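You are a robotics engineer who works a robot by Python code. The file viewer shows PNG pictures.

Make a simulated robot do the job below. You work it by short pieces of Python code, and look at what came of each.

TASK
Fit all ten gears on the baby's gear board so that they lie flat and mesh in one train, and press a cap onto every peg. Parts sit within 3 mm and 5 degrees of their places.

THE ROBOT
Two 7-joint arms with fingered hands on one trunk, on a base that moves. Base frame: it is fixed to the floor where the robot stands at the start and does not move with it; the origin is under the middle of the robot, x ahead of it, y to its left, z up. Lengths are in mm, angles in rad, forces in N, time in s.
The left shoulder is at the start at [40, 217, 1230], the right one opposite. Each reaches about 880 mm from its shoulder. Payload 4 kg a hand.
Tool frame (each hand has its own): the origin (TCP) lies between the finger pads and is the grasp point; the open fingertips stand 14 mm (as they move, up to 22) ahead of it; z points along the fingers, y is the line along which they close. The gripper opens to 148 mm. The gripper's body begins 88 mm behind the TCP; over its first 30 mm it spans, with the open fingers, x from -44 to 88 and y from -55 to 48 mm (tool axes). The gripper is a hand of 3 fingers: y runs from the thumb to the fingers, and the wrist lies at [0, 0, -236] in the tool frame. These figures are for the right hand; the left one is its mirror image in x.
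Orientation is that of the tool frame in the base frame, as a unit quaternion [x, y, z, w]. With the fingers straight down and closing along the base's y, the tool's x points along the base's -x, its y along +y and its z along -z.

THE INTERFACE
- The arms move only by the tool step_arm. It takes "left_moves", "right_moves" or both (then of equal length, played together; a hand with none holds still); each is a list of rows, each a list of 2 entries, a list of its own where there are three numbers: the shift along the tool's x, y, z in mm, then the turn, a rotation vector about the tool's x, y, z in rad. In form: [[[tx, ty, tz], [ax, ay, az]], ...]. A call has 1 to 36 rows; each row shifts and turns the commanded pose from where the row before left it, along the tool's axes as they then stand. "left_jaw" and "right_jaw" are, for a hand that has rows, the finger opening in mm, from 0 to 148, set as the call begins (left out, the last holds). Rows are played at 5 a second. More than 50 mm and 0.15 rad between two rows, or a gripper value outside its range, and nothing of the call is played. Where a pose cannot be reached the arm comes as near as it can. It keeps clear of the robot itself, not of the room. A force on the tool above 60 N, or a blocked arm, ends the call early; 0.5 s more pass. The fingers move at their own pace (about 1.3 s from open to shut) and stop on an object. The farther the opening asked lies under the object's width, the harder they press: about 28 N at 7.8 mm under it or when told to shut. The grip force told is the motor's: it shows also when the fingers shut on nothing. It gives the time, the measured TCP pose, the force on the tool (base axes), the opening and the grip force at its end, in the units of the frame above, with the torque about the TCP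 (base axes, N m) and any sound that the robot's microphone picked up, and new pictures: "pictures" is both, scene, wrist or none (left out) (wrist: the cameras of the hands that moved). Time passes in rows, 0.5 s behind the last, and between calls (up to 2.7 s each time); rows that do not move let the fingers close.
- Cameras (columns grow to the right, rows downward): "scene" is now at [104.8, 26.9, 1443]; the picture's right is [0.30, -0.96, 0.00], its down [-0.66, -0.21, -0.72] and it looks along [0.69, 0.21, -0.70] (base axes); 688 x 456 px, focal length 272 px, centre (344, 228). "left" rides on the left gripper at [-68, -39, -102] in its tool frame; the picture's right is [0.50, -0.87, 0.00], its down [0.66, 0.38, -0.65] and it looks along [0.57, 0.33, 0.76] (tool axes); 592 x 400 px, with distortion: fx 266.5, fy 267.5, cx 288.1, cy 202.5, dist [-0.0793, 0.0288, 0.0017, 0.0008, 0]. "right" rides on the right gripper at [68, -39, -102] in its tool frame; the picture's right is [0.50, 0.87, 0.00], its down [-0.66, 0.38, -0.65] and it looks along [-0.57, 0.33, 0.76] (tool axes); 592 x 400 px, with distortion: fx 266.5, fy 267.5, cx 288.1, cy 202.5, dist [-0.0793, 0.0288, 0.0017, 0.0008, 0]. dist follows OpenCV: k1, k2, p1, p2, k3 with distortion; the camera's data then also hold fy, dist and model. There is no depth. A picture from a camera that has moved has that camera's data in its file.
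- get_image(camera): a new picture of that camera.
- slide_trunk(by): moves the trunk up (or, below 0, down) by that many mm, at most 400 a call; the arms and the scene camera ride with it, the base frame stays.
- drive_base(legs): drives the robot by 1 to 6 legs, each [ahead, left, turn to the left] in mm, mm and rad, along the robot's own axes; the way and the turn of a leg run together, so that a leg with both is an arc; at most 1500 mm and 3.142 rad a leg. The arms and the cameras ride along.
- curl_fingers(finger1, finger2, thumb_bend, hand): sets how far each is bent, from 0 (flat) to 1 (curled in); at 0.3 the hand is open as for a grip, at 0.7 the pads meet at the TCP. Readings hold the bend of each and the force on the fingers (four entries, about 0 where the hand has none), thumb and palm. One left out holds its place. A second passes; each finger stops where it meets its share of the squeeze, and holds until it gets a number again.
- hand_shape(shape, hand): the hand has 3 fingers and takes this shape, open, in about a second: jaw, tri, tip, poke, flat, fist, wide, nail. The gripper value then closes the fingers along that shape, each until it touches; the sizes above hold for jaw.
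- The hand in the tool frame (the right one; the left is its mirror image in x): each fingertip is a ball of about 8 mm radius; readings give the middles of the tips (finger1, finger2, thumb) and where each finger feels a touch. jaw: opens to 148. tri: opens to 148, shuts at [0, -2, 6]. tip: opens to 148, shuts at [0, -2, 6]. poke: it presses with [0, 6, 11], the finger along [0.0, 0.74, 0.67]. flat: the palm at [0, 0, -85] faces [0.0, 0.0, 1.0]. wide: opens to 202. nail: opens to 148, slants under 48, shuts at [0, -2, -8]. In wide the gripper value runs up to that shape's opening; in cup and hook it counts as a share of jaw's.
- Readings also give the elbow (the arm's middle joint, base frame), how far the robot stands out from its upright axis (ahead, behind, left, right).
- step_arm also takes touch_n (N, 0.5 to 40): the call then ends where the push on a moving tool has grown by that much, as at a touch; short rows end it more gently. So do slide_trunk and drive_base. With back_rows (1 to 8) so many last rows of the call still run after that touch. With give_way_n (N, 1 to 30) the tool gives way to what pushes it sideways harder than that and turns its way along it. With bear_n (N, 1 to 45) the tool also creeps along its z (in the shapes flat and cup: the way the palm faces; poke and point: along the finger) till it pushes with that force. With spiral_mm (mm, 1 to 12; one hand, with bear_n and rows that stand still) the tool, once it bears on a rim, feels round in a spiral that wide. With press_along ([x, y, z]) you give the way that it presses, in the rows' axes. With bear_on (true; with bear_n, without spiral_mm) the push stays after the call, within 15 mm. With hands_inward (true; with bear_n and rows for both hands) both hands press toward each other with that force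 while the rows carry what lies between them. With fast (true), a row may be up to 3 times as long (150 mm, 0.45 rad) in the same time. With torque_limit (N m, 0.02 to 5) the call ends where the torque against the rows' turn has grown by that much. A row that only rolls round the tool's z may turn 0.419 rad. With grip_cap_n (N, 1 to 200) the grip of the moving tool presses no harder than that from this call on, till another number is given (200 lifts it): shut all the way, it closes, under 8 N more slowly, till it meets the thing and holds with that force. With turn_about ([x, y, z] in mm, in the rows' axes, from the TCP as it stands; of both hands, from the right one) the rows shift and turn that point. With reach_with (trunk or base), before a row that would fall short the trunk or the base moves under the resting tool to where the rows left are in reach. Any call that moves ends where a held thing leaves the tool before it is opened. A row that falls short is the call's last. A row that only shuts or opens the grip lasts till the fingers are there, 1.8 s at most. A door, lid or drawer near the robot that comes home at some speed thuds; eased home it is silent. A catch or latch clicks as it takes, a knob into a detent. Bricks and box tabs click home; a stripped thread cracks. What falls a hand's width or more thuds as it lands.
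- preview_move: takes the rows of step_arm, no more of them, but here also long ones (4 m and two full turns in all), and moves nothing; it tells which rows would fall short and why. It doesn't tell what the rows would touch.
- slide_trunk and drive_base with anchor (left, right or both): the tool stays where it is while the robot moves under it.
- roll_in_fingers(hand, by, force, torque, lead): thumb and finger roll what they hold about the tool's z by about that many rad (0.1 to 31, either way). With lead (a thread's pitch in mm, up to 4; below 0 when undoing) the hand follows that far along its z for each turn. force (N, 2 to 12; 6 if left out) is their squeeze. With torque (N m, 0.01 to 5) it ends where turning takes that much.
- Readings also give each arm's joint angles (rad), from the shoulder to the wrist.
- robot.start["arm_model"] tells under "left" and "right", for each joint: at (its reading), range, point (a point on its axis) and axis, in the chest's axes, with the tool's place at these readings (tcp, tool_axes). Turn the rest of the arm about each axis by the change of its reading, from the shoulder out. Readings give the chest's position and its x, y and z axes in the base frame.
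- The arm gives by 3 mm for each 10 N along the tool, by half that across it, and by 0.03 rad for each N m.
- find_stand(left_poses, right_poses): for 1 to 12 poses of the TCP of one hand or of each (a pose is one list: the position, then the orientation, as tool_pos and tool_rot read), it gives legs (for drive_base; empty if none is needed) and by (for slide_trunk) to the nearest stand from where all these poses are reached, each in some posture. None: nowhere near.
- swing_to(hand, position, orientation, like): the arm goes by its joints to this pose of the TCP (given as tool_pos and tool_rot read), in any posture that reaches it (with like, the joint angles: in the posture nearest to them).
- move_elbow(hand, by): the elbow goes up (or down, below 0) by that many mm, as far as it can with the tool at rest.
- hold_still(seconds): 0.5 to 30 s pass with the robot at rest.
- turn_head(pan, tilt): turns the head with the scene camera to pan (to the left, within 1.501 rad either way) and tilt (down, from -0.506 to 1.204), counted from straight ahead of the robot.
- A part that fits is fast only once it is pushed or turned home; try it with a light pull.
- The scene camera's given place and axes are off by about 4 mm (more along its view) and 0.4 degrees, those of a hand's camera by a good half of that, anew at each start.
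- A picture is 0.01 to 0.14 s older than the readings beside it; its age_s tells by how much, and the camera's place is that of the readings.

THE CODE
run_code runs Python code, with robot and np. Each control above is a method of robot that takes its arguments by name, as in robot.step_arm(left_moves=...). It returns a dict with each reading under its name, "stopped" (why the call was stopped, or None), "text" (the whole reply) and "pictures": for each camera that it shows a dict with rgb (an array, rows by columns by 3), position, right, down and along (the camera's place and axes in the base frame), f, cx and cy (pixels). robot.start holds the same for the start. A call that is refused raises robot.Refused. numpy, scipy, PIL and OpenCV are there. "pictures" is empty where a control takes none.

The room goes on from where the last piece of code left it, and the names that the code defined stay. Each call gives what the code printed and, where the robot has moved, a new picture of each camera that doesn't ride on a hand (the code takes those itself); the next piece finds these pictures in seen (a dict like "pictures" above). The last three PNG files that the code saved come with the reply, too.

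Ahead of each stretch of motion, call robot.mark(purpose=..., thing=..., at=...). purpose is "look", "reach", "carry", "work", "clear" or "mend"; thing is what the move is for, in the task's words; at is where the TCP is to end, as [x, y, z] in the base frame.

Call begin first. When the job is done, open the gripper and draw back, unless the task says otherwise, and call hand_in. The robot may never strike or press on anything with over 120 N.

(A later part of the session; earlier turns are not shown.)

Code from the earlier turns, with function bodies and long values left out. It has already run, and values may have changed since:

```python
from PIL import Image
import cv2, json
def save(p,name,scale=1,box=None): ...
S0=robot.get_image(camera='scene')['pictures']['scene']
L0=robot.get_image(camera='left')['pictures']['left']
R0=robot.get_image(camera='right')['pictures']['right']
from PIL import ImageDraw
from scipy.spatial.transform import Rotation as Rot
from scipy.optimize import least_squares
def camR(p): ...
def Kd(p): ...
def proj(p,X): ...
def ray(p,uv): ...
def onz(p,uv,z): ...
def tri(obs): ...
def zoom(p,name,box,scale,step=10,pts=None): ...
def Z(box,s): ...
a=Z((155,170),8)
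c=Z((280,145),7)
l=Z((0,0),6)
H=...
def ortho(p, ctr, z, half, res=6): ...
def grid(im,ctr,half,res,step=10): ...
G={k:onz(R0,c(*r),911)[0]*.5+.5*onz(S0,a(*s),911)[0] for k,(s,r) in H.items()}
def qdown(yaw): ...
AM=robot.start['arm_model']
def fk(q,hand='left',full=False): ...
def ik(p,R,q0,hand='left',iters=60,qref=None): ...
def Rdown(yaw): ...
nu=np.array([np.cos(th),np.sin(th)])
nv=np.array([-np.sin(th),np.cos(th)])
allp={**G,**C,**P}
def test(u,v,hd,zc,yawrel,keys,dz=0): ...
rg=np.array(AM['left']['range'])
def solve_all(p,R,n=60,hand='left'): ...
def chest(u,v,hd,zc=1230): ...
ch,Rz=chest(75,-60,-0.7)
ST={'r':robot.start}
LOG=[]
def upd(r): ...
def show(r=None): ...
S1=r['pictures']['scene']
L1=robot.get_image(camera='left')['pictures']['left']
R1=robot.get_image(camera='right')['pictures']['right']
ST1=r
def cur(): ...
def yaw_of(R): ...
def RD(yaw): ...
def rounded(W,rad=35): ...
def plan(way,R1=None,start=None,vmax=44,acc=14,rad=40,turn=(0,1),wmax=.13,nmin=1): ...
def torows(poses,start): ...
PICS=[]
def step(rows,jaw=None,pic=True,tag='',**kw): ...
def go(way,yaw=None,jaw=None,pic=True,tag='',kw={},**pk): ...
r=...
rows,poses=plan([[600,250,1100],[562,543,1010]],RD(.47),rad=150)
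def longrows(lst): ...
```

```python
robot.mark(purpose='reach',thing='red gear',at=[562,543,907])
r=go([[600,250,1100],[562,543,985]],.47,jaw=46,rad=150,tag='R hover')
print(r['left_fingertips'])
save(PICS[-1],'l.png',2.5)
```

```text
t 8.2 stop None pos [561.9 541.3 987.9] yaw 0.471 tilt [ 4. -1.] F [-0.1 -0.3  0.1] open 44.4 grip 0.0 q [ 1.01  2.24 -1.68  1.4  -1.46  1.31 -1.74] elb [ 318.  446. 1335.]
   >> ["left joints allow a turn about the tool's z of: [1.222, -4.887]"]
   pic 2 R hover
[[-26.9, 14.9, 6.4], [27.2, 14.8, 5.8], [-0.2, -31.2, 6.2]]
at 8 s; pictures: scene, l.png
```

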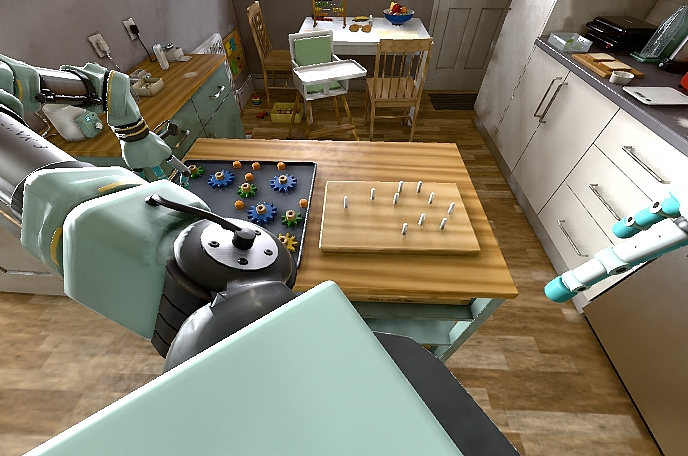

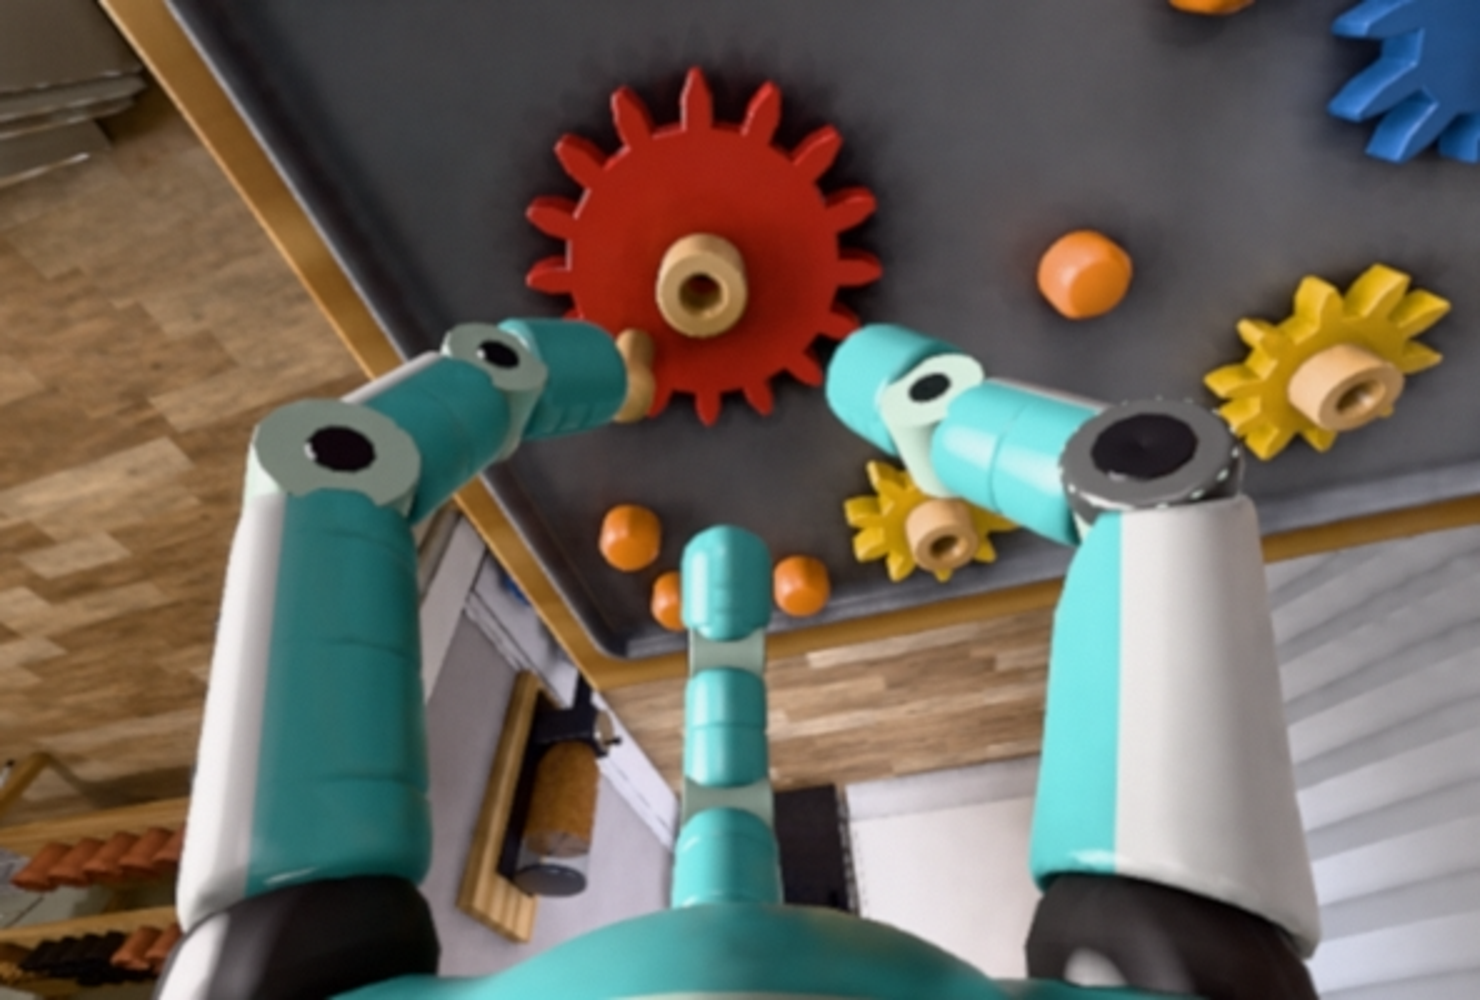

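```python
zoom(PICS[2],'a.png',(200,15,365,180),7)
zoom(L1,'b.png',(120,155,330,310),7)
zoom(PICS[2],'c.png',(330,80,592,260),6)
```

```text
at 8 s; pictures: a.png, b.png, c.png
```

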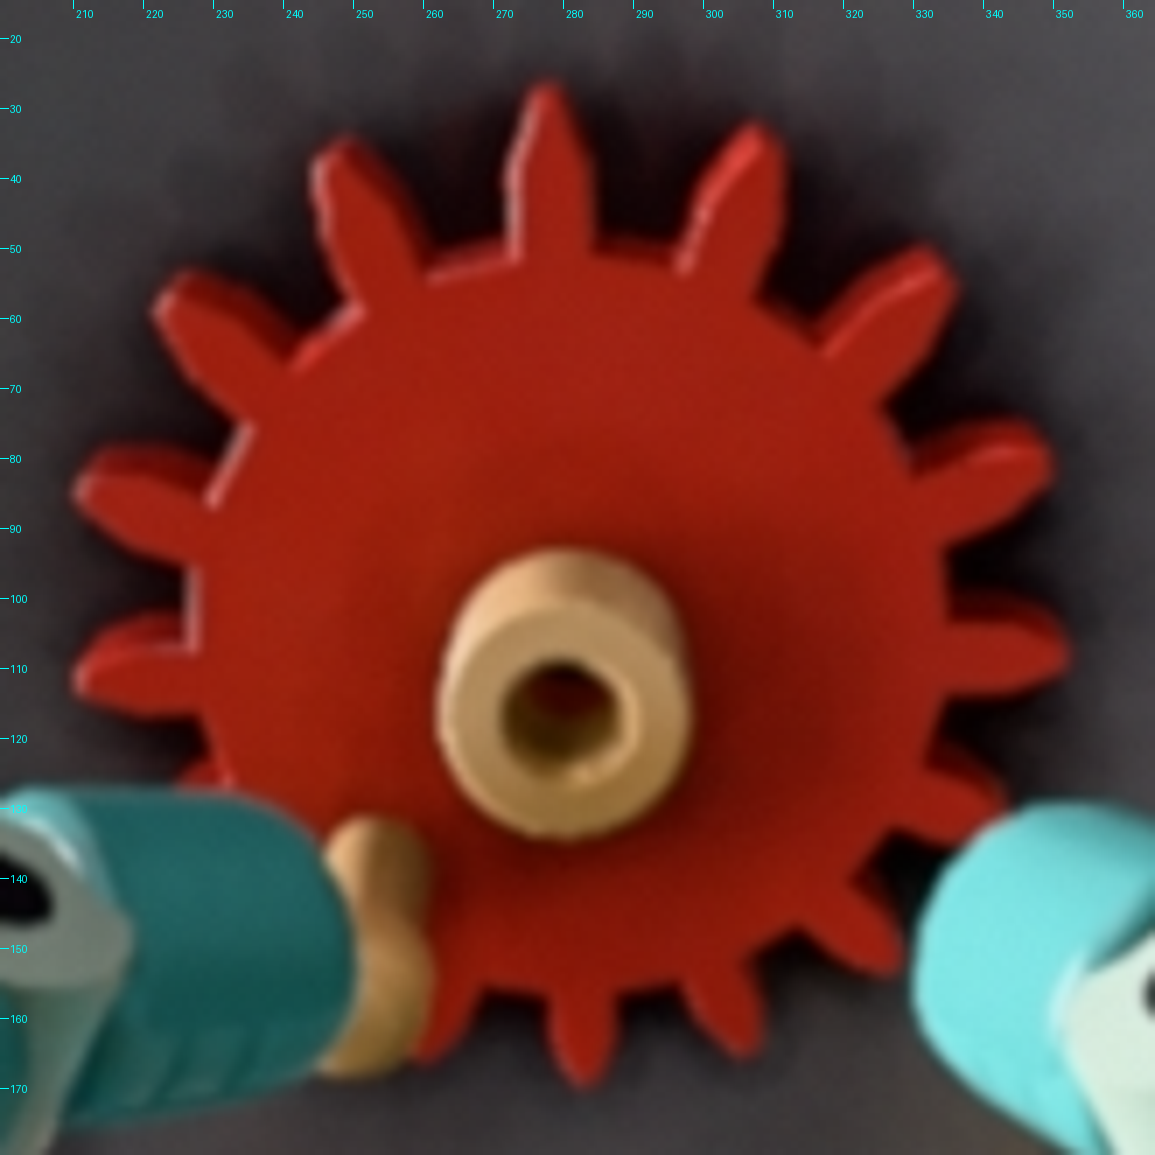

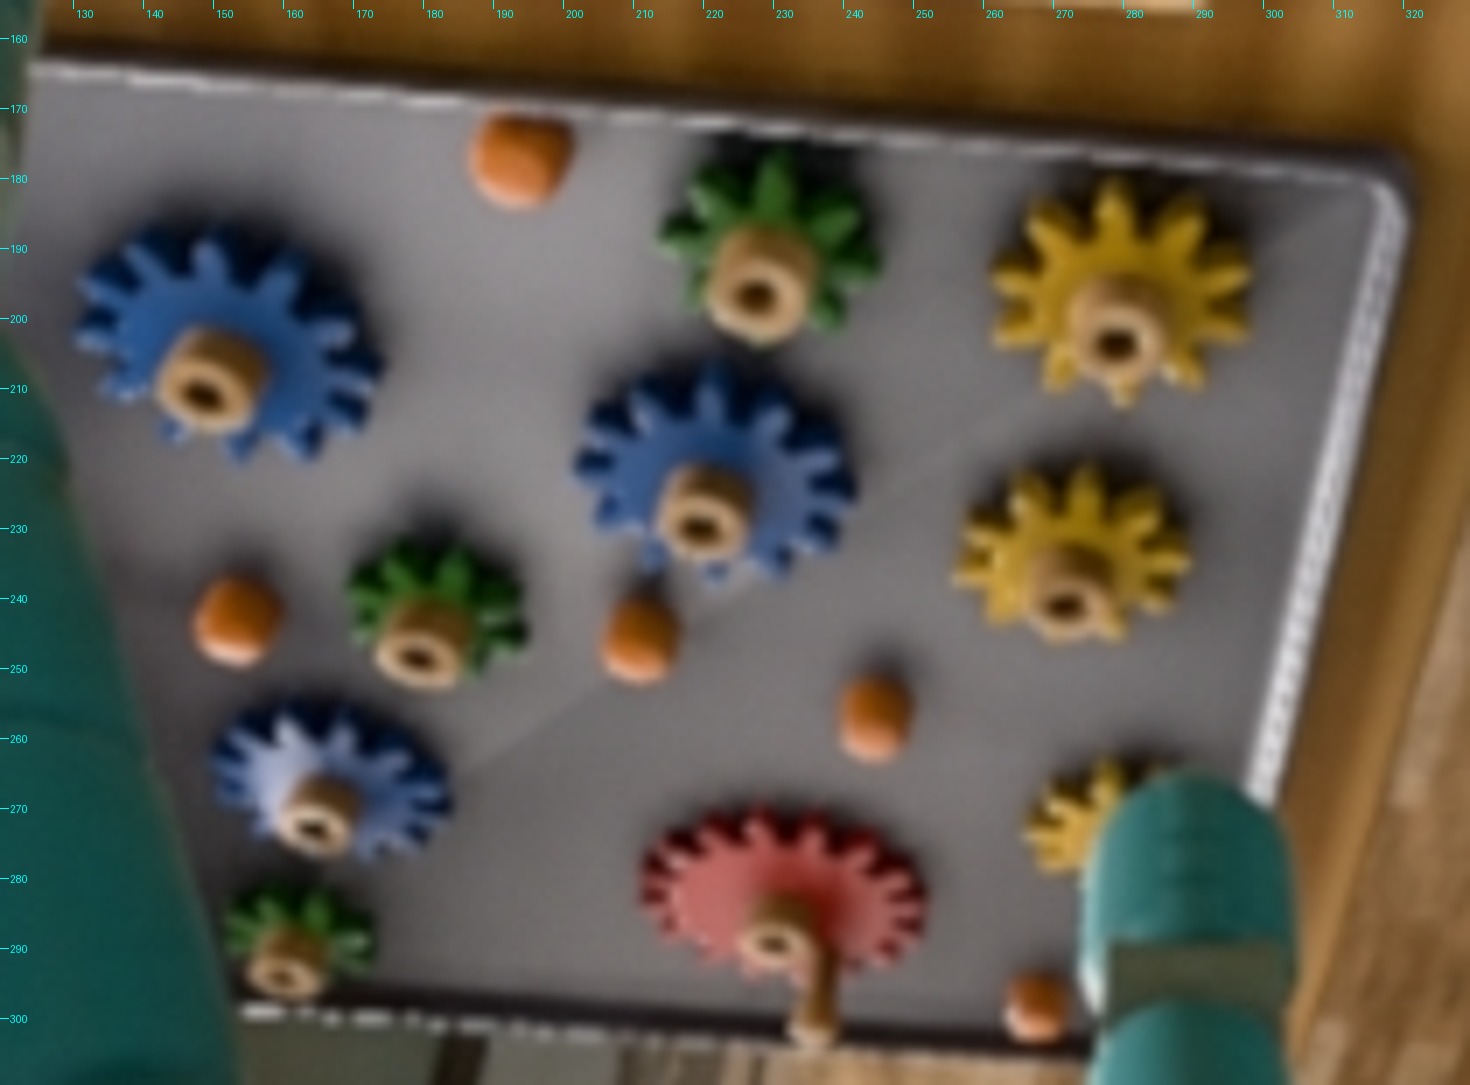

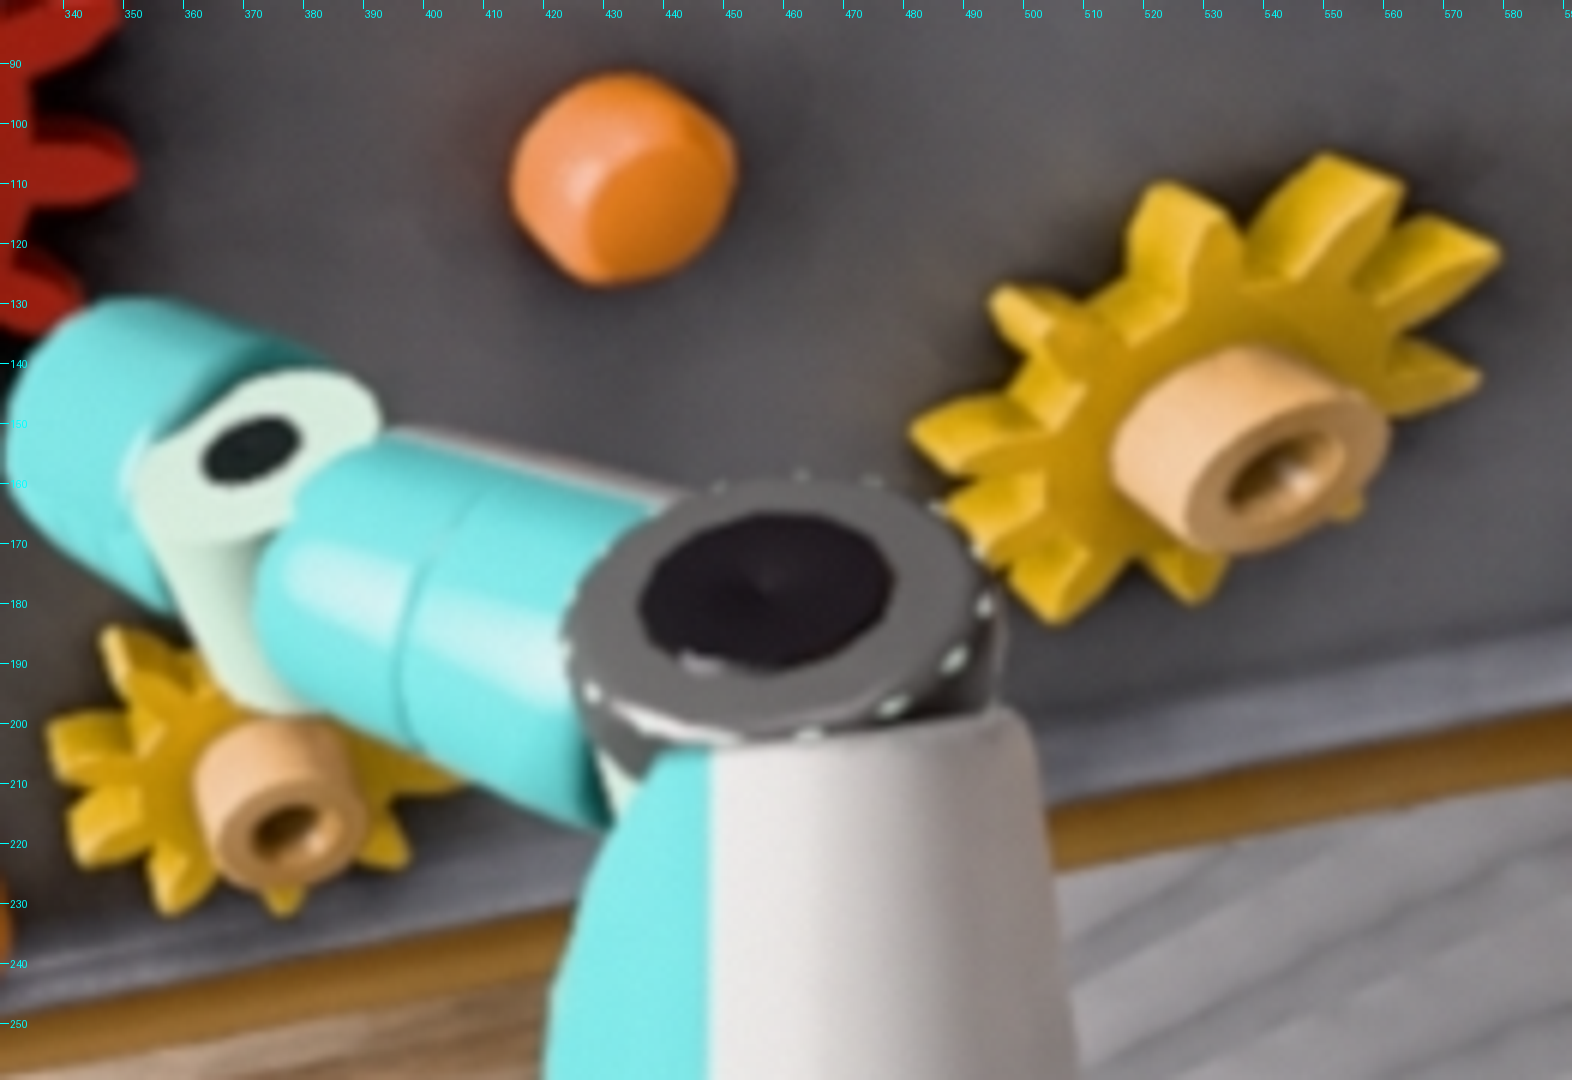

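```python
za=Z((200,15),7); zb=Z((120,155),7); zc=Z((330,80),6)
OBS=[] # (pic, name, uv, sigma)
for k,(s,r_) in H.items():
    OBS+= [(S0,k,a(*s),.7),(R0,k,c(*r_),.5)]
OBS+=[(L0,'Y3',l(1092,160),.4)]
for k,v in dict(G1=(757,298),Y1=(1117,344),B2=(204,397),B1=(701,528),Y2=(1066,606),G2=(418,659),B3=(314,829),R=(774,944),G3=(283,977)).items(): OBS.append((L1,k,zb(*v),.4))
OBS+=[(PICS[2],'R',za(566,722),.3),(PICS[2],'Y2',zc(1286,471),.3),(PICS[2],'Y3',zc(289,829),.3)]
S0['cam']='s';R0['cam']='r';S1['cam']='s';R1['cam']='r'
def adj(p,m,n=np.zeros(6)):
    Rc=camR(p); q=dict(p); q['position']=p['position']+Rc.T@(m[:3]+n[:3])
    R2=Rot.from_rotvec(m[3:]+n[3:]).as_matrix().T@Rc; q['right'],q['down'],q['along']=R2; return q
def BA():
    keys=sorted({o[1] for o in OBS}); pics=list({id(o[0]):o[0] for o in OBS}.values()); pid={id(p):i for i,p in enumerate(pics)}
    cams={'l':0,'r':1,'s':2}
    def unpack(x):
        M=x[:18].reshape(3,6); N=x[18:18+6*len(pics)].reshape(-1,6); XY=x[18+6*len(pics):-1].reshape(-1,2); return M,N,XY,x[-1]
    def f(x):
        M,N,XY,z=unpack(x); A=[adj(p,M[cams[p.get('cam','l')]],N[i]) for i,p in enumerate(pics)]
        res=[(proj(A[pid[id(p)]],np.r_[XY[keys.index(k)],z])[0]-uv)/s for p,k,uv,s in OBS]
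        sg=np.array([[1.5]*3+[.003]*3]*2+[[3,3,4]+[.005]*3])
        return np.r_[np.ravel(res),(M/sg).ravel(),(N/np.array([.4]*3+[.0012]*3)).ravel()]
    x0=np.r_[np.zeros(18+6*len(pics)),np.ravel([G[k][:2] for k in keys]),911]
    s=least_squares(f,x0,x_scale='jac'); M,N,XY,z=unpack(s.x)
    cov=np.linalg.inv(s.jac.T@s.jac); sd=np.sqrt(np.diag(cov))
    print('cost',s.cost,'z',z,sd[-1]); print(M*[1,1,1,1e3,1e3,1e3]); print(sd[:6]*[1,1,1,1e3,1e3,1e3])
    return M,{k:np.r_[XY[i],z] for i,k in enumerate(keys)}
M,G=BA()
for k,v in G.items(): print(k,v)
p=adj(PICS[2],M[0]); zt=G['R'][2]
print('hub dia',np.linalg.norm(np.diff(onz(p,[za(440,722),za(692,722)],zt),axis=0)),'hole',np.linalg.norm(np.diff(onz(p,[za(501,720),za(640,720)],zt),axis=0)))
grid(ortho(p,G['R'],zt-14,65,8),G['R'],65,8).save('a.png')
grid(ortho(p,G['R'],zt,65,8),G['R'],65,8).save('b.png')
```

```text
cost 5.812807818213198 z 909.5639285543025 1.4652727588936394
[[-0.33 -0.28  0.12 -0.33 -2.46 -2.09]
 [ 0.34  1.71  1.15 -2.02 -0.05  1.02]
 [ 0.1   0.47 -1.24 -1.83 -0.51  0.51]]
[1.15 1.21 1.21 1.98 2.   1.8 ]
B1 [628.1  341.12 909.56]
B2 [763.47 337.7  909.56]
B3 [725.61 534.56 909.56]
G1 [630.36 253.09 909.56]
G2 [699.13 429.17 909.56]
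G3 [732.75 639.69 909.56]
R [564.24 547.78 909.56]
Y1 [540.78 236.75 909.56]
Y2 [522.29 336.42 909.56]
Y3 [462.05 463.07 909.56]
hub dia 25.393959645063813 hole 13.99430754119554
at 8 s; pictures: a.png, b.png
```

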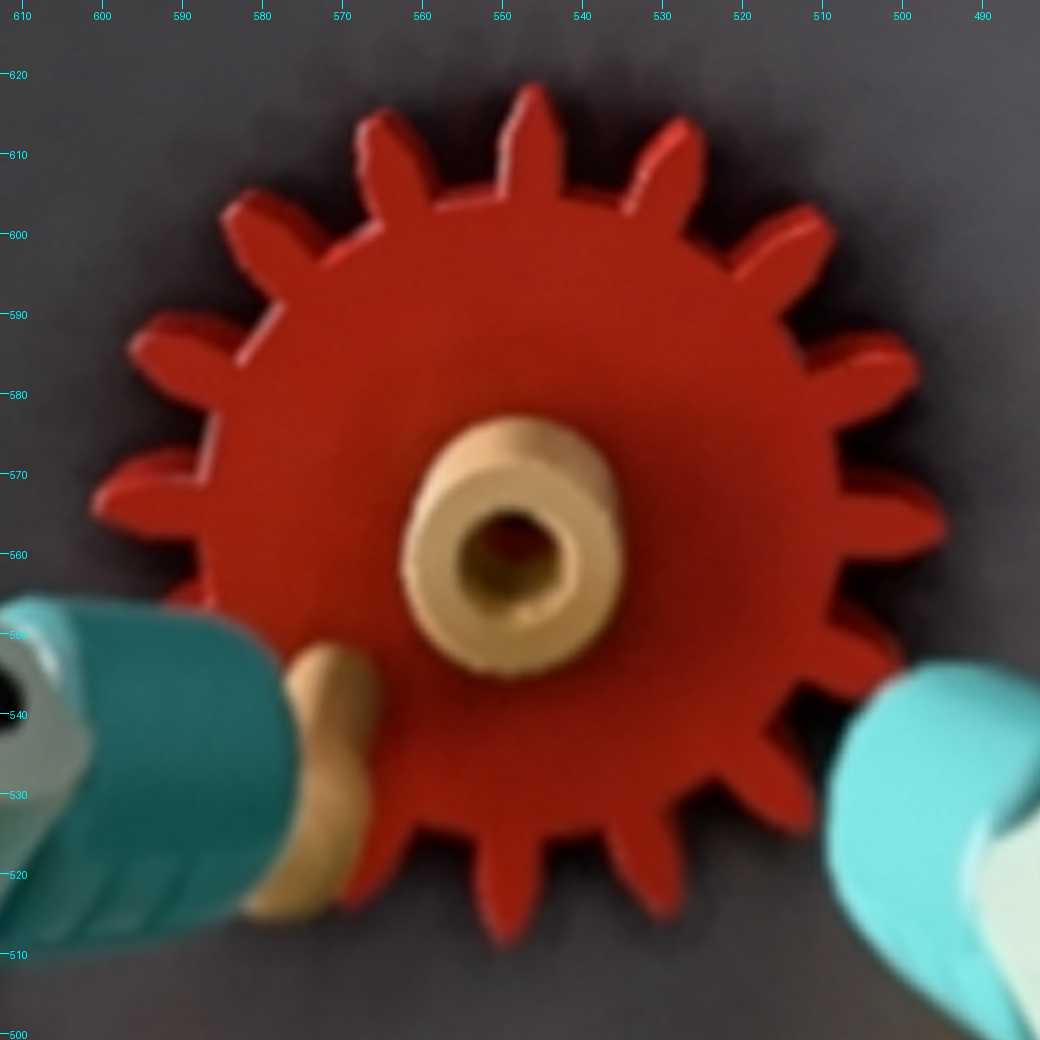

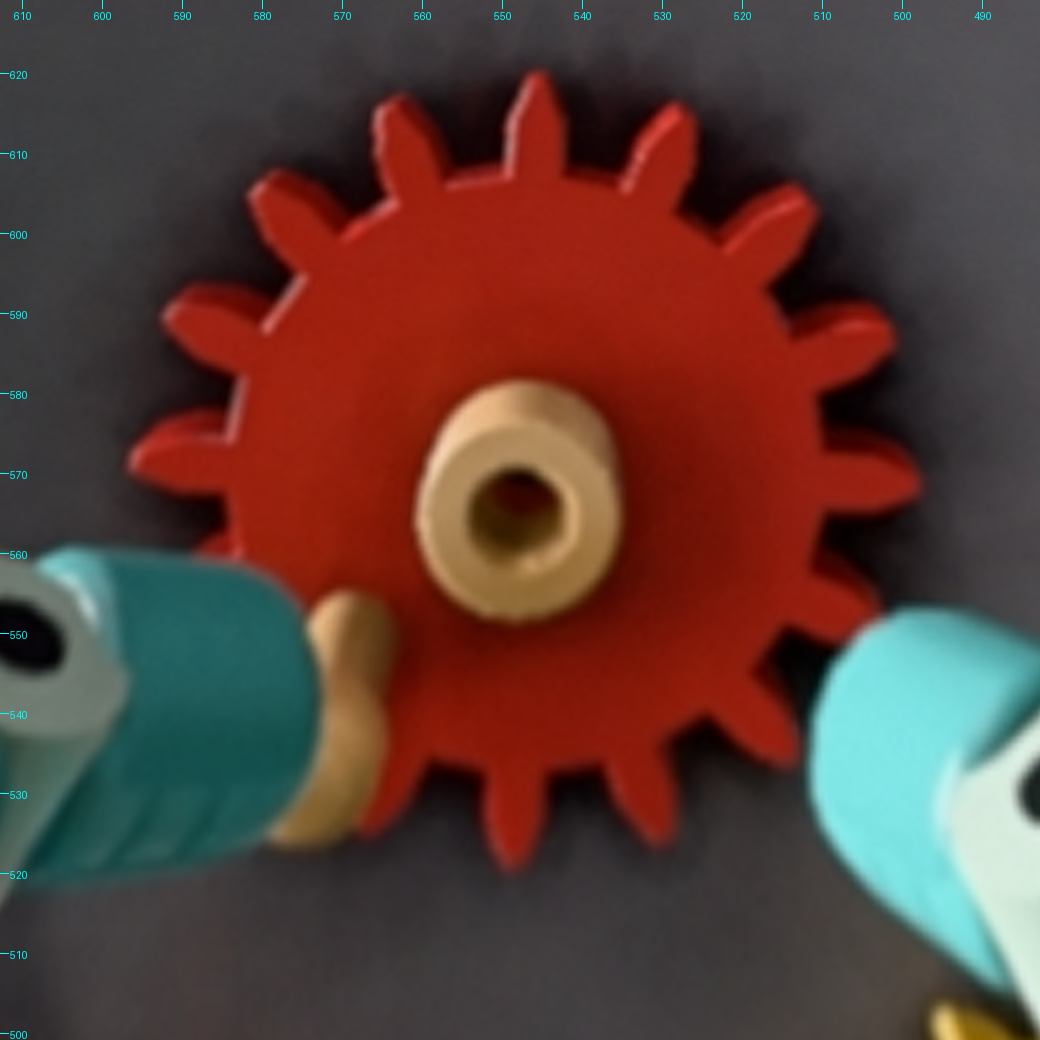

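```python
def toolray(p,uv):
    return p['tR'].inv().apply(p['position']-p['tp']),p['tR'].inv().apply(ray(p,uv)[0])
p=PICS[2]
for nm,uv,xs in (('distal',(931/2.5,388/2.5),(-8,-10)),('mid',(1145/2.5,447/2.5),(-9,-12))):
    o,v=toolray(p,uv)
    for x in xs: print(nm,o+v*(x-o[0])/v[0])
for nm,uv,xs in (('distal open',(967/2,217/2),(-8,-10)),('mid open',(1003/2,352/2),(-9,-12))):
    o,v=toolray(L1,uv)
    for x in xs: print(nm,o+v*(x-o[0])/v[0])
tips=p['tp']+p['tR'].apply(p['tips'])
ring=np.array([t+8*np.array([np.cos(t_)*np.array(camR(p)[0])+np.sin(t_)*np.array(camR(p)[1])])[0] for t in tips for t_ in np.linspace(0,6.28,16)])
zoom(p,'a.png',(150,100,450,300),5,pts=proj(adj(p,M[0]),np.r_[tips,ring]))
zoom(seen['scene'],'b.png',(90,90,240,210),8)
```

```text
distal [ -8.   -40.53 -15.62]
distal [-10.   -40.47 -18.48]
mid [ -9.   -58.32 -43.98]
mid [-12.   -57.33 -46.91]
distal open [ -8.   -80.53 -15.83]
distal open [-10.   -79.18 -18.65]
mid open [ -9.   -68.1  -47.69]
mid open [-12.   -66.67 -50.4 ]
at 8 s; pictures: a.png, b.png
```

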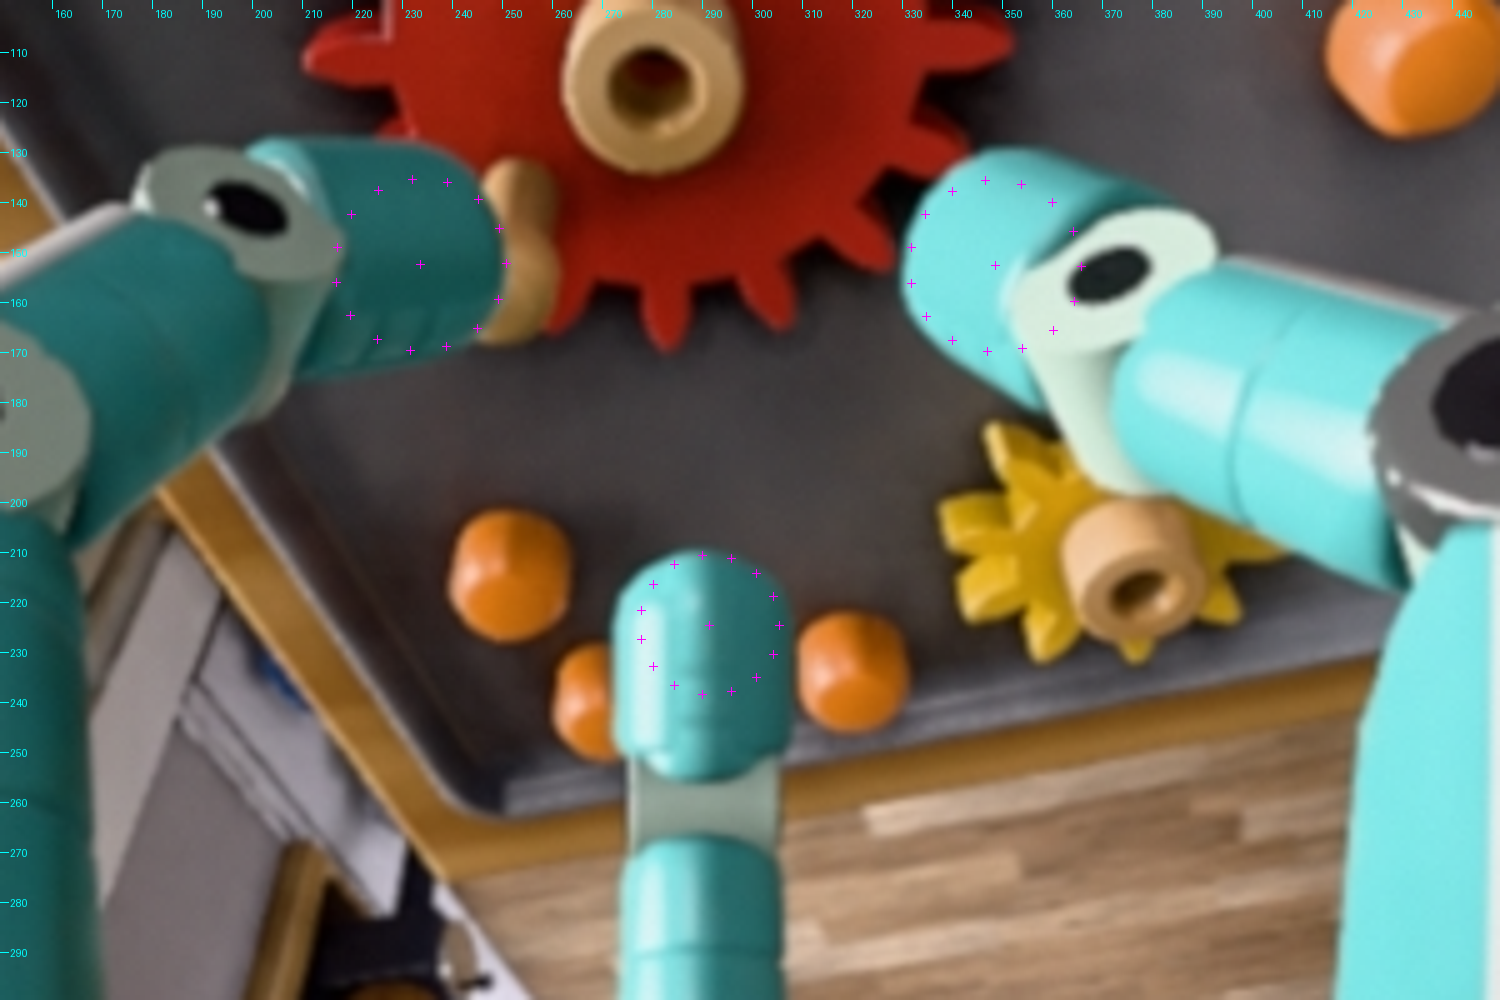

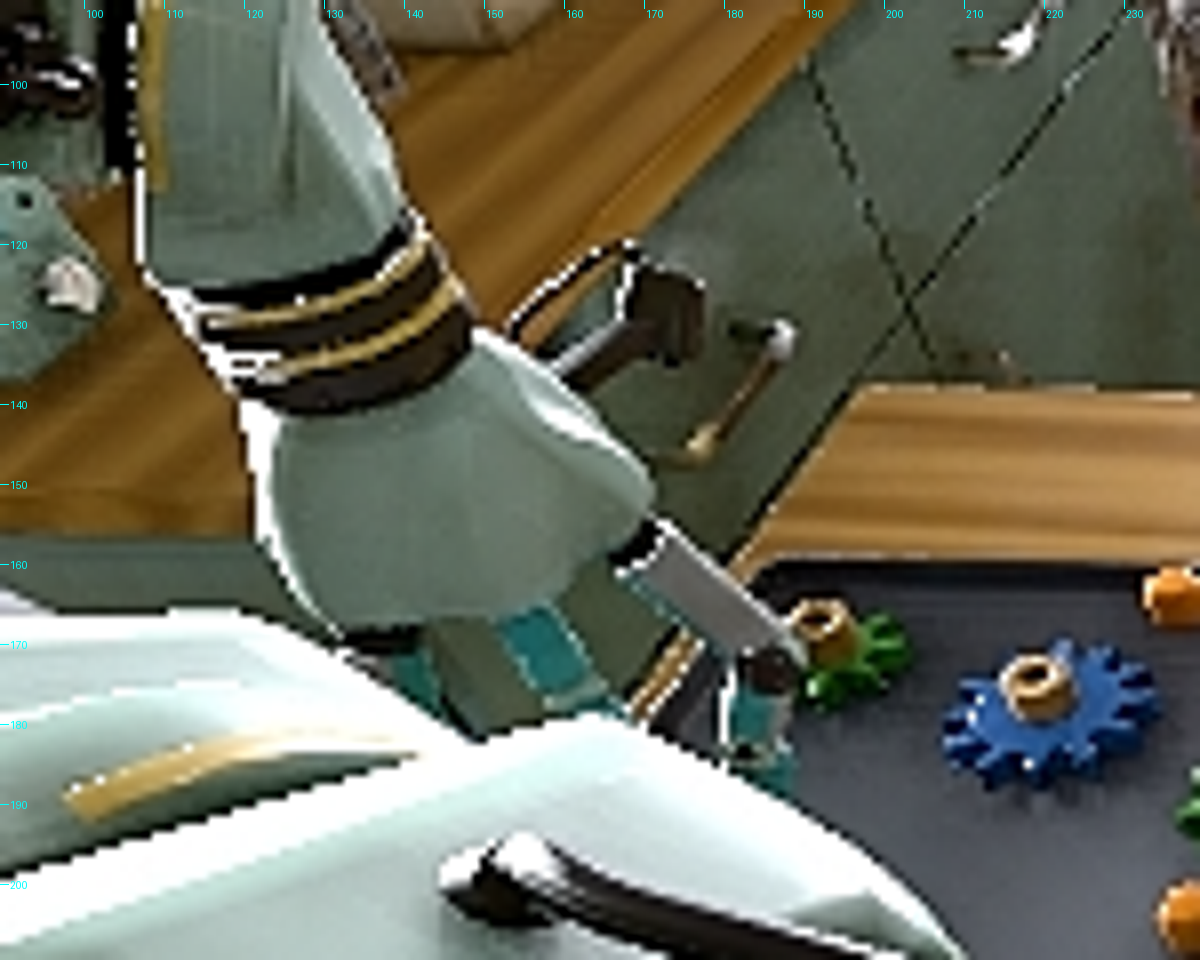

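```python
r=go([[564.2,547.8,950],[564.2,547.8,917]],.70,jaw=42,tag='R low',turn=(0,.6),vmax=25,acc=9)
save(PICS[-1],'l.png',2.5)
```

```text
t 9.7 stop None pos [562.6 549.6 917. ] yaw 0.7 tilt [-8. -1.] F [ 0.4  1.  -0.9] open 41.9 grip 0.1 q [ 1.14  2.14 -1.88  1.32 -1.44  1.18 -1.49] elb [ 338.  451. 1292.]
   >> ["left joints allow a turn about the tool's z of: [1.396, -5.934]"]
   pic 3 R low
at 10 s; pictures: scene, l.png
```

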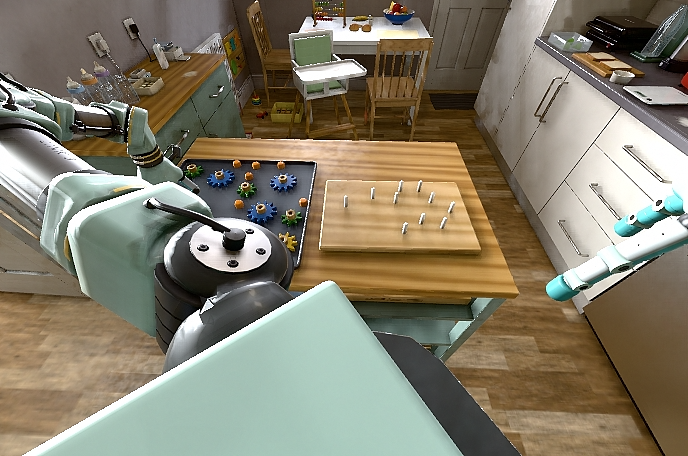

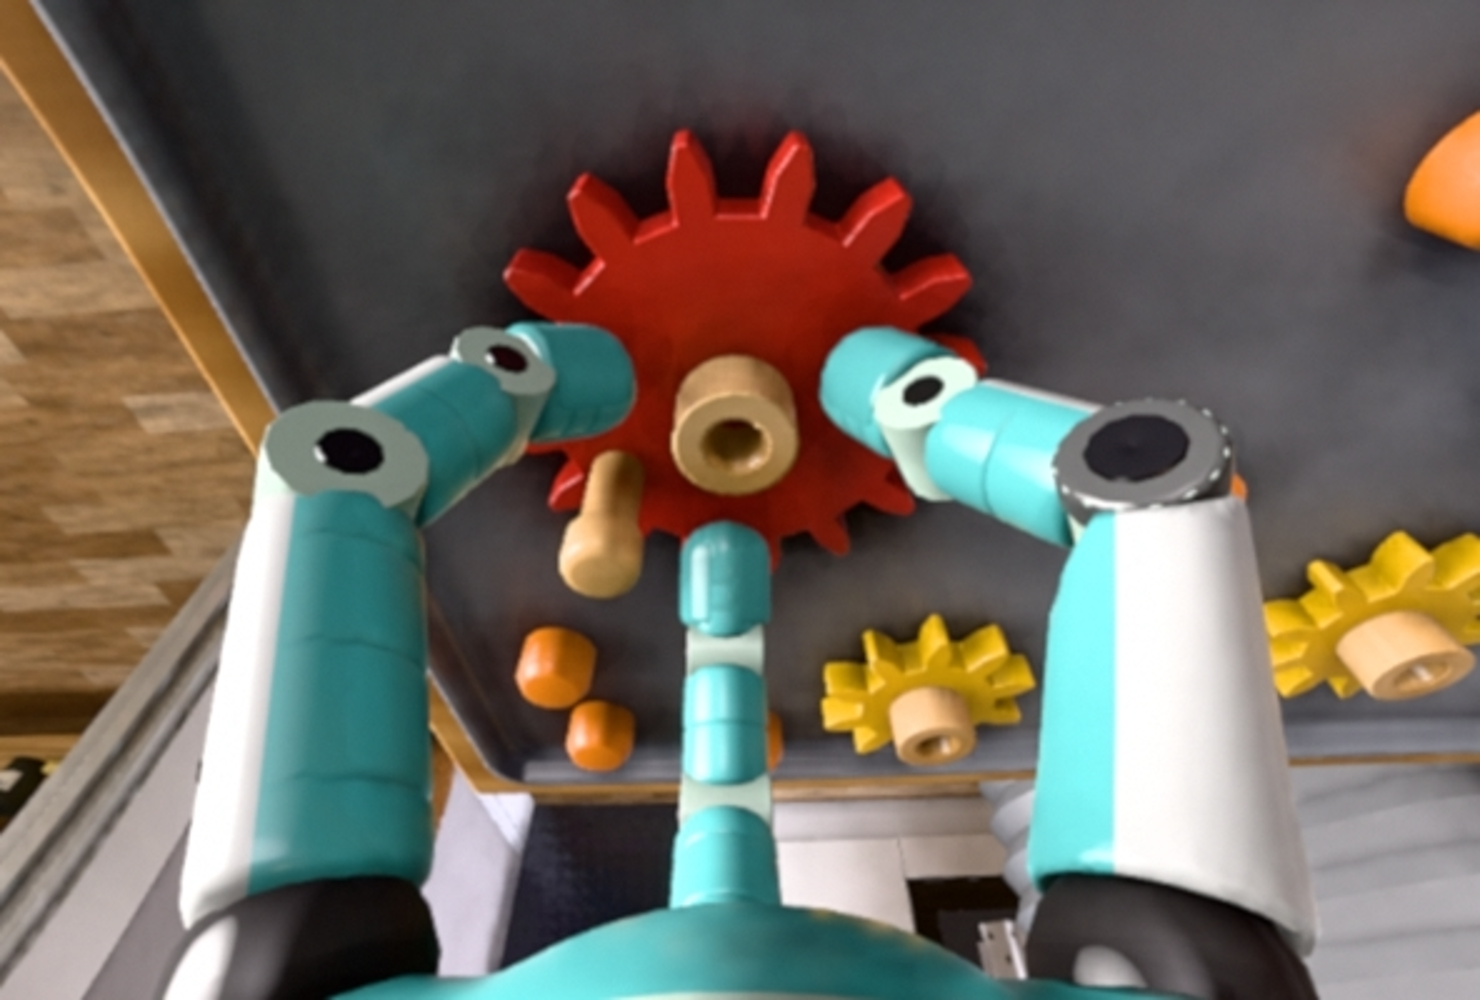

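```python
from scipy.ndimage import map_coordinates, gaussian_filter
ML=M[0].copy()
DIM=dict(hr=12.5,hh=14.,gt=10.)
NT={'R':16,'B':12,'Y':10,'G':8}
def fingermask(p):
    if 'fm' in p: return p['fm']
    m=np.zeros(p['rgb'].shape[:2],np.uint8)
    if 'tips' in p:
        for t in p['tips']:
            r_=np.hypot(t[0],t[1]); d=np.r_[t[:2]/r_,0]
            ch_=[(t,9.),(d*(3+r_)+[0,0,t[2]-7],11.),(d*(16.5+.775*r_)+[0,0,-16.5],11.5),(d*(52+.19*r_)+[0,0,-45],14.5),(d*42+[0,0,-85],13)]
            for (A,ra),(B,rb) in zip(ch_[:-1],ch_[1:]):
                for s in np.linspace(0,1,10):
                    X=p['tp']+p['tR'].apply(A+(B-A)*s); dep=(X-p['position'])@camR(p)[2]; uv=proj(p,X)[0]
                    if dep>20 and np.abs(uv).max()<900: cv2.circle(m,(int(uv[0]),int(uv[1])),int((ra+(rb-ra)*s)*266/dep+2),1,-1)
    p['fm']=m; return m
def feat(p):
    if 'lab' not in p:
        lab=cv2.cvtColor(p['rgb'].astype(np.float32)/255,cv2.COLOR_RGB2Lab); lab[...,0]*=.6
        p['lab']=gaussian_filter(lab,(.5,.5,0))
    return p['lab']
def findedges(p,uv,n,rng,img=None,sign=0):
    lab=feat(p) if img is None else img[...,None]
    t=np.arange(-rng-1,rng+1.01,.25); S=uv[:,None,:]+n[:,None,:]*t[None,:,None]
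    V=np.stack([map_coordinates(lab[...,k],[S[...,1],S[...,0]],order=1,mode='nearest') for k in range(lab.shape[2])],-1)
    D=V[:,6:]-V[:,:-6]; tt=t[3:-3]
    g=np.linalg.norm(D,axis=2) if not sign else np.maximum(sign*D[...,0],0)
    g=gaussian_filter(g,(0,1.5)); i=np.argmax(g*np.exp(-.5*(tt/(1.3*rng))**2),1); i=np.clip(i,1,len(tt)-2); k=np.arange(len(uv))
    y0,y1,y2=g[k,i-1],g[k,i],g[k,i+1]; den=y0-2*y1+y2
    off=np.clip(np.where(den<-1e-6,.5*(y0-y2)/np.minimum(den,-1e-6),0),-2,2)
    return tt[i]+off*.25,y1
def toothline(N,ph,step=1.3):
    rp=3.*N; prof=[(-7.5,3.7 if N>10 else 3.3),(-3,4.0 if N>10 else 3.7),(0,3.6),(3,2.4),(5.5,.9)]
    poly=[]
    for k in range(N):
        an=ph+2*np.pi*k/N
        for dr,w in prof: poly.append((rp+dr,an-np.arcsin(w/(rp+dr))))
        for dr,w in prof[::-1]: poly.append((rp+dr,an+np.arcsin(w/(rp+dr))))
    poly=np.array(poly); return np.c_[poly[:,0]*np.cos(poly[:,1]),poly[:,0]*np.sin(poly[:,1])]
def sample(poly,step=1.5):
    A=poly;B=np.roll(poly,-1,0); P_=[];T=[]
    for a_,b_ in zip(A,B):
        L_=np.linalg.norm(b_-a_); n=max(1,int(round(L_/step)))
        for s in (np.arange(n)+.5)/n: P_.append(a_+(b_-a_)*s); T.append((b_-a_)/L_)
    return np.array(P_),np.array(T)
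def circ(r_,n=48):
    t=np.arange(n)*2*np.pi/n; return np.c_[r_*np.cos(t),r_*np.sin(t)],np.c_[-np.sin(t),np.cos(t)]
def gearmodel(N):
    P1,T1=sample(toothline(N,0)); P2,T2=circ(DIM['hr'],64)
    X=np.r_[np.c_[P1,np.full(len(P1),-DIM['hh'])],np.c_[P2,np.zeros(len(P2))],np.c_[P2,np.full(len(P2),-DIM['hh'])]]
    T=np.c_[np.r_[T1,T2,T2],np.zeros(len(X))]; kind=np.r_[np.zeros(len(P1)),np.ones(len(P2)),2*np.ones(len(P2))]
    return X,T,kind
def gpose(x): return Rot.from_rotvec([x[4],x[5],0])*Rot.from_euler('z',x[3])
def inhull(pts,uv):
    h=cv2.convexHull(pts.astype(np.float32)); return np.array([cv2.pointPolygonTest(h,(float(u),float(v)),True) for u,v in uv])
def inimg(p,uv,usefm=True):
    h,w=p['rgb'].shape[:2]; ok=(uv[:,0]>3)&(uv[:,0]<w-4)&(uv[:,1]>3)&(uv[:,1]<h-4)
    if usefm:
        fm=fingermask(p); ok&=fm[np.clip(uv[:,1].round().astype(int),0,h-1),np.clip(uv[:,0].round().astype(int),0,w-1)]==0
    return ok
def gearsamples(p,q,N,x,rng):
    X,T,kind=gearmodel(N); R=gpose(x); W=R.apply(X)+x[:3]; TW=R.apply(T); NW=np.cross(TW,[0,0,1.])
    uv=proj(q,W); t=proj(q,W+.1*TW)-uv; n=np.c_[t[:,1],-t[:,0]]/np.linalg.norm(t,axis=1)[:,None]
    vd=q['position']-W; face=(NW*vd).sum(1)/np.linalg.norm(vd,axis=1)
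    ok=inimg(p,uv)&((kind!=0)|(inhull(uv[kind>0],uv)<-2.5))&((kind!=2)|(face>.1))
    w=np.where(kind==0,np.where(face<.03,1,.3),np.where(kind==1,np.where(face<.03,1.5,.5),1.))
    d,g=findedges(p,uv[ok],n[ok],rng)
    return X[ok],uv[ok]+n[ok]*d[:,None],n[ok],w[ok]*np.clip(g/10,0,1),kind[ok]
def fitgear(p,N,x0,sig=(50,50,.01,10,1e-4,1e-4),search=True,out=None):
    q=adj(p,ML); x0=np.r_[x0,np.zeros(6-len(x0))].astype(float); x=x0.copy()
    if search:
        X,T,kind=gearmodel(N); lab=feat(p); gm=np.sqrt(sum(cv2.Sobel(lab[...,k],cv2.CV_32F,1,0)**2+cv2.Sobel(lab[...,k],cv2.CV_32F,0,1)**2 for k in range(3))); gm=np.minimum(gm,80)
        best=-1; rr=search if search is not True else 4
        for ph in np.arange(12)/12*2*np.pi/N:
            W0=Rot.from_euler('z',ph).apply(X[kind<2])+x0[:3]; ok=inimg(p,proj(q,W0))
            for dx in np.arange(-rr,rr+.1,1):
                for dy in np.arange(-rr,rr+.1,1):
                    uv=proj(q,W0[ok]+[dx,dy,0]); s=map_coordinates(gm,[uv[:,1],uv[:,0]],order=1).mean()
                    if s>best: best=s; x[:4]=[x0[0]+dx,x0[1]+dy,x0[2],ph]
        x0[3]=x[3]
    for rng in (3,2,1.5,1.5):
        X,e,n,w,kind=gearsamples(p,q,N,x,rng)
        f=lambda x: np.r_[((proj(q,gpose(x).apply(X)+x[:3])-e)*n).sum(1)*w,(x-x0)/np.array(sig)]
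        s=least_squares(f,x,loss='soft_l1',f_scale=.4,x_scale=[1,1,1,.02,.02,.02]); x=s.x
    rms=np.sqrt(np.mean(s.fun[:-6]**2))
    if out: 
        uv=proj(q,gpose(x).apply(X)+x[:3]); lo=np.maximum(uv.min(0)-8,0).astype(int); hi=(uv.max(0)+8).astype(int)
        im=Image.fromarray(p['rgb']).crop((*lo,*hi)); sc=max(2,int(700/max(im.size))); im=im.resize((im.width*sc,im.height*sc),Image.BICUBIC); d=ImageDraw.Draw(im)
        for u,v in (uv-lo+.5)*sc: d.ellipse([u-1,v-1,u+1,v+1],fill='cyan')
        im.save(out)
    return x,round(rms,2),len(X)
np.set_printoptions(precision=3)
for i,o in ((2,'a.png'),(3,'b.png')):
    print(fitgear(PICS[i],16,G['R'],out=o))
    print(fitgear(PICS[i],16,G['R'],sig=(50,50,50,10,1e-4,1e-4)))
print(fitgear(PICS[2],10,G['Y2'],out='c.png'))
```

```text
(array([564.356, 547.918, 909.564,   0.362,  -0.   ,  -0.   ]), np.float64(0.45), 433)
(array([565.044, 547.868, 911.075,   0.362,  -0.   ,  -0.   ]), np.float64(0.4), 433)
(array([564.748, 547.92 , 909.565,   0.366,  -0.   ,   0.   ]), np.float64(0.42), 340)
(array([565.379, 548.102, 910.477,   0.366,  -0.   ,  -0.   ]), np.float64(0.39), 341)
(array([521.344, 336.409, 909.564,   0.472,   0.   ,   0.   ]), np.float64(0.45), 263)
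at 10 s; pictures: a.png, b.png, c.png
```

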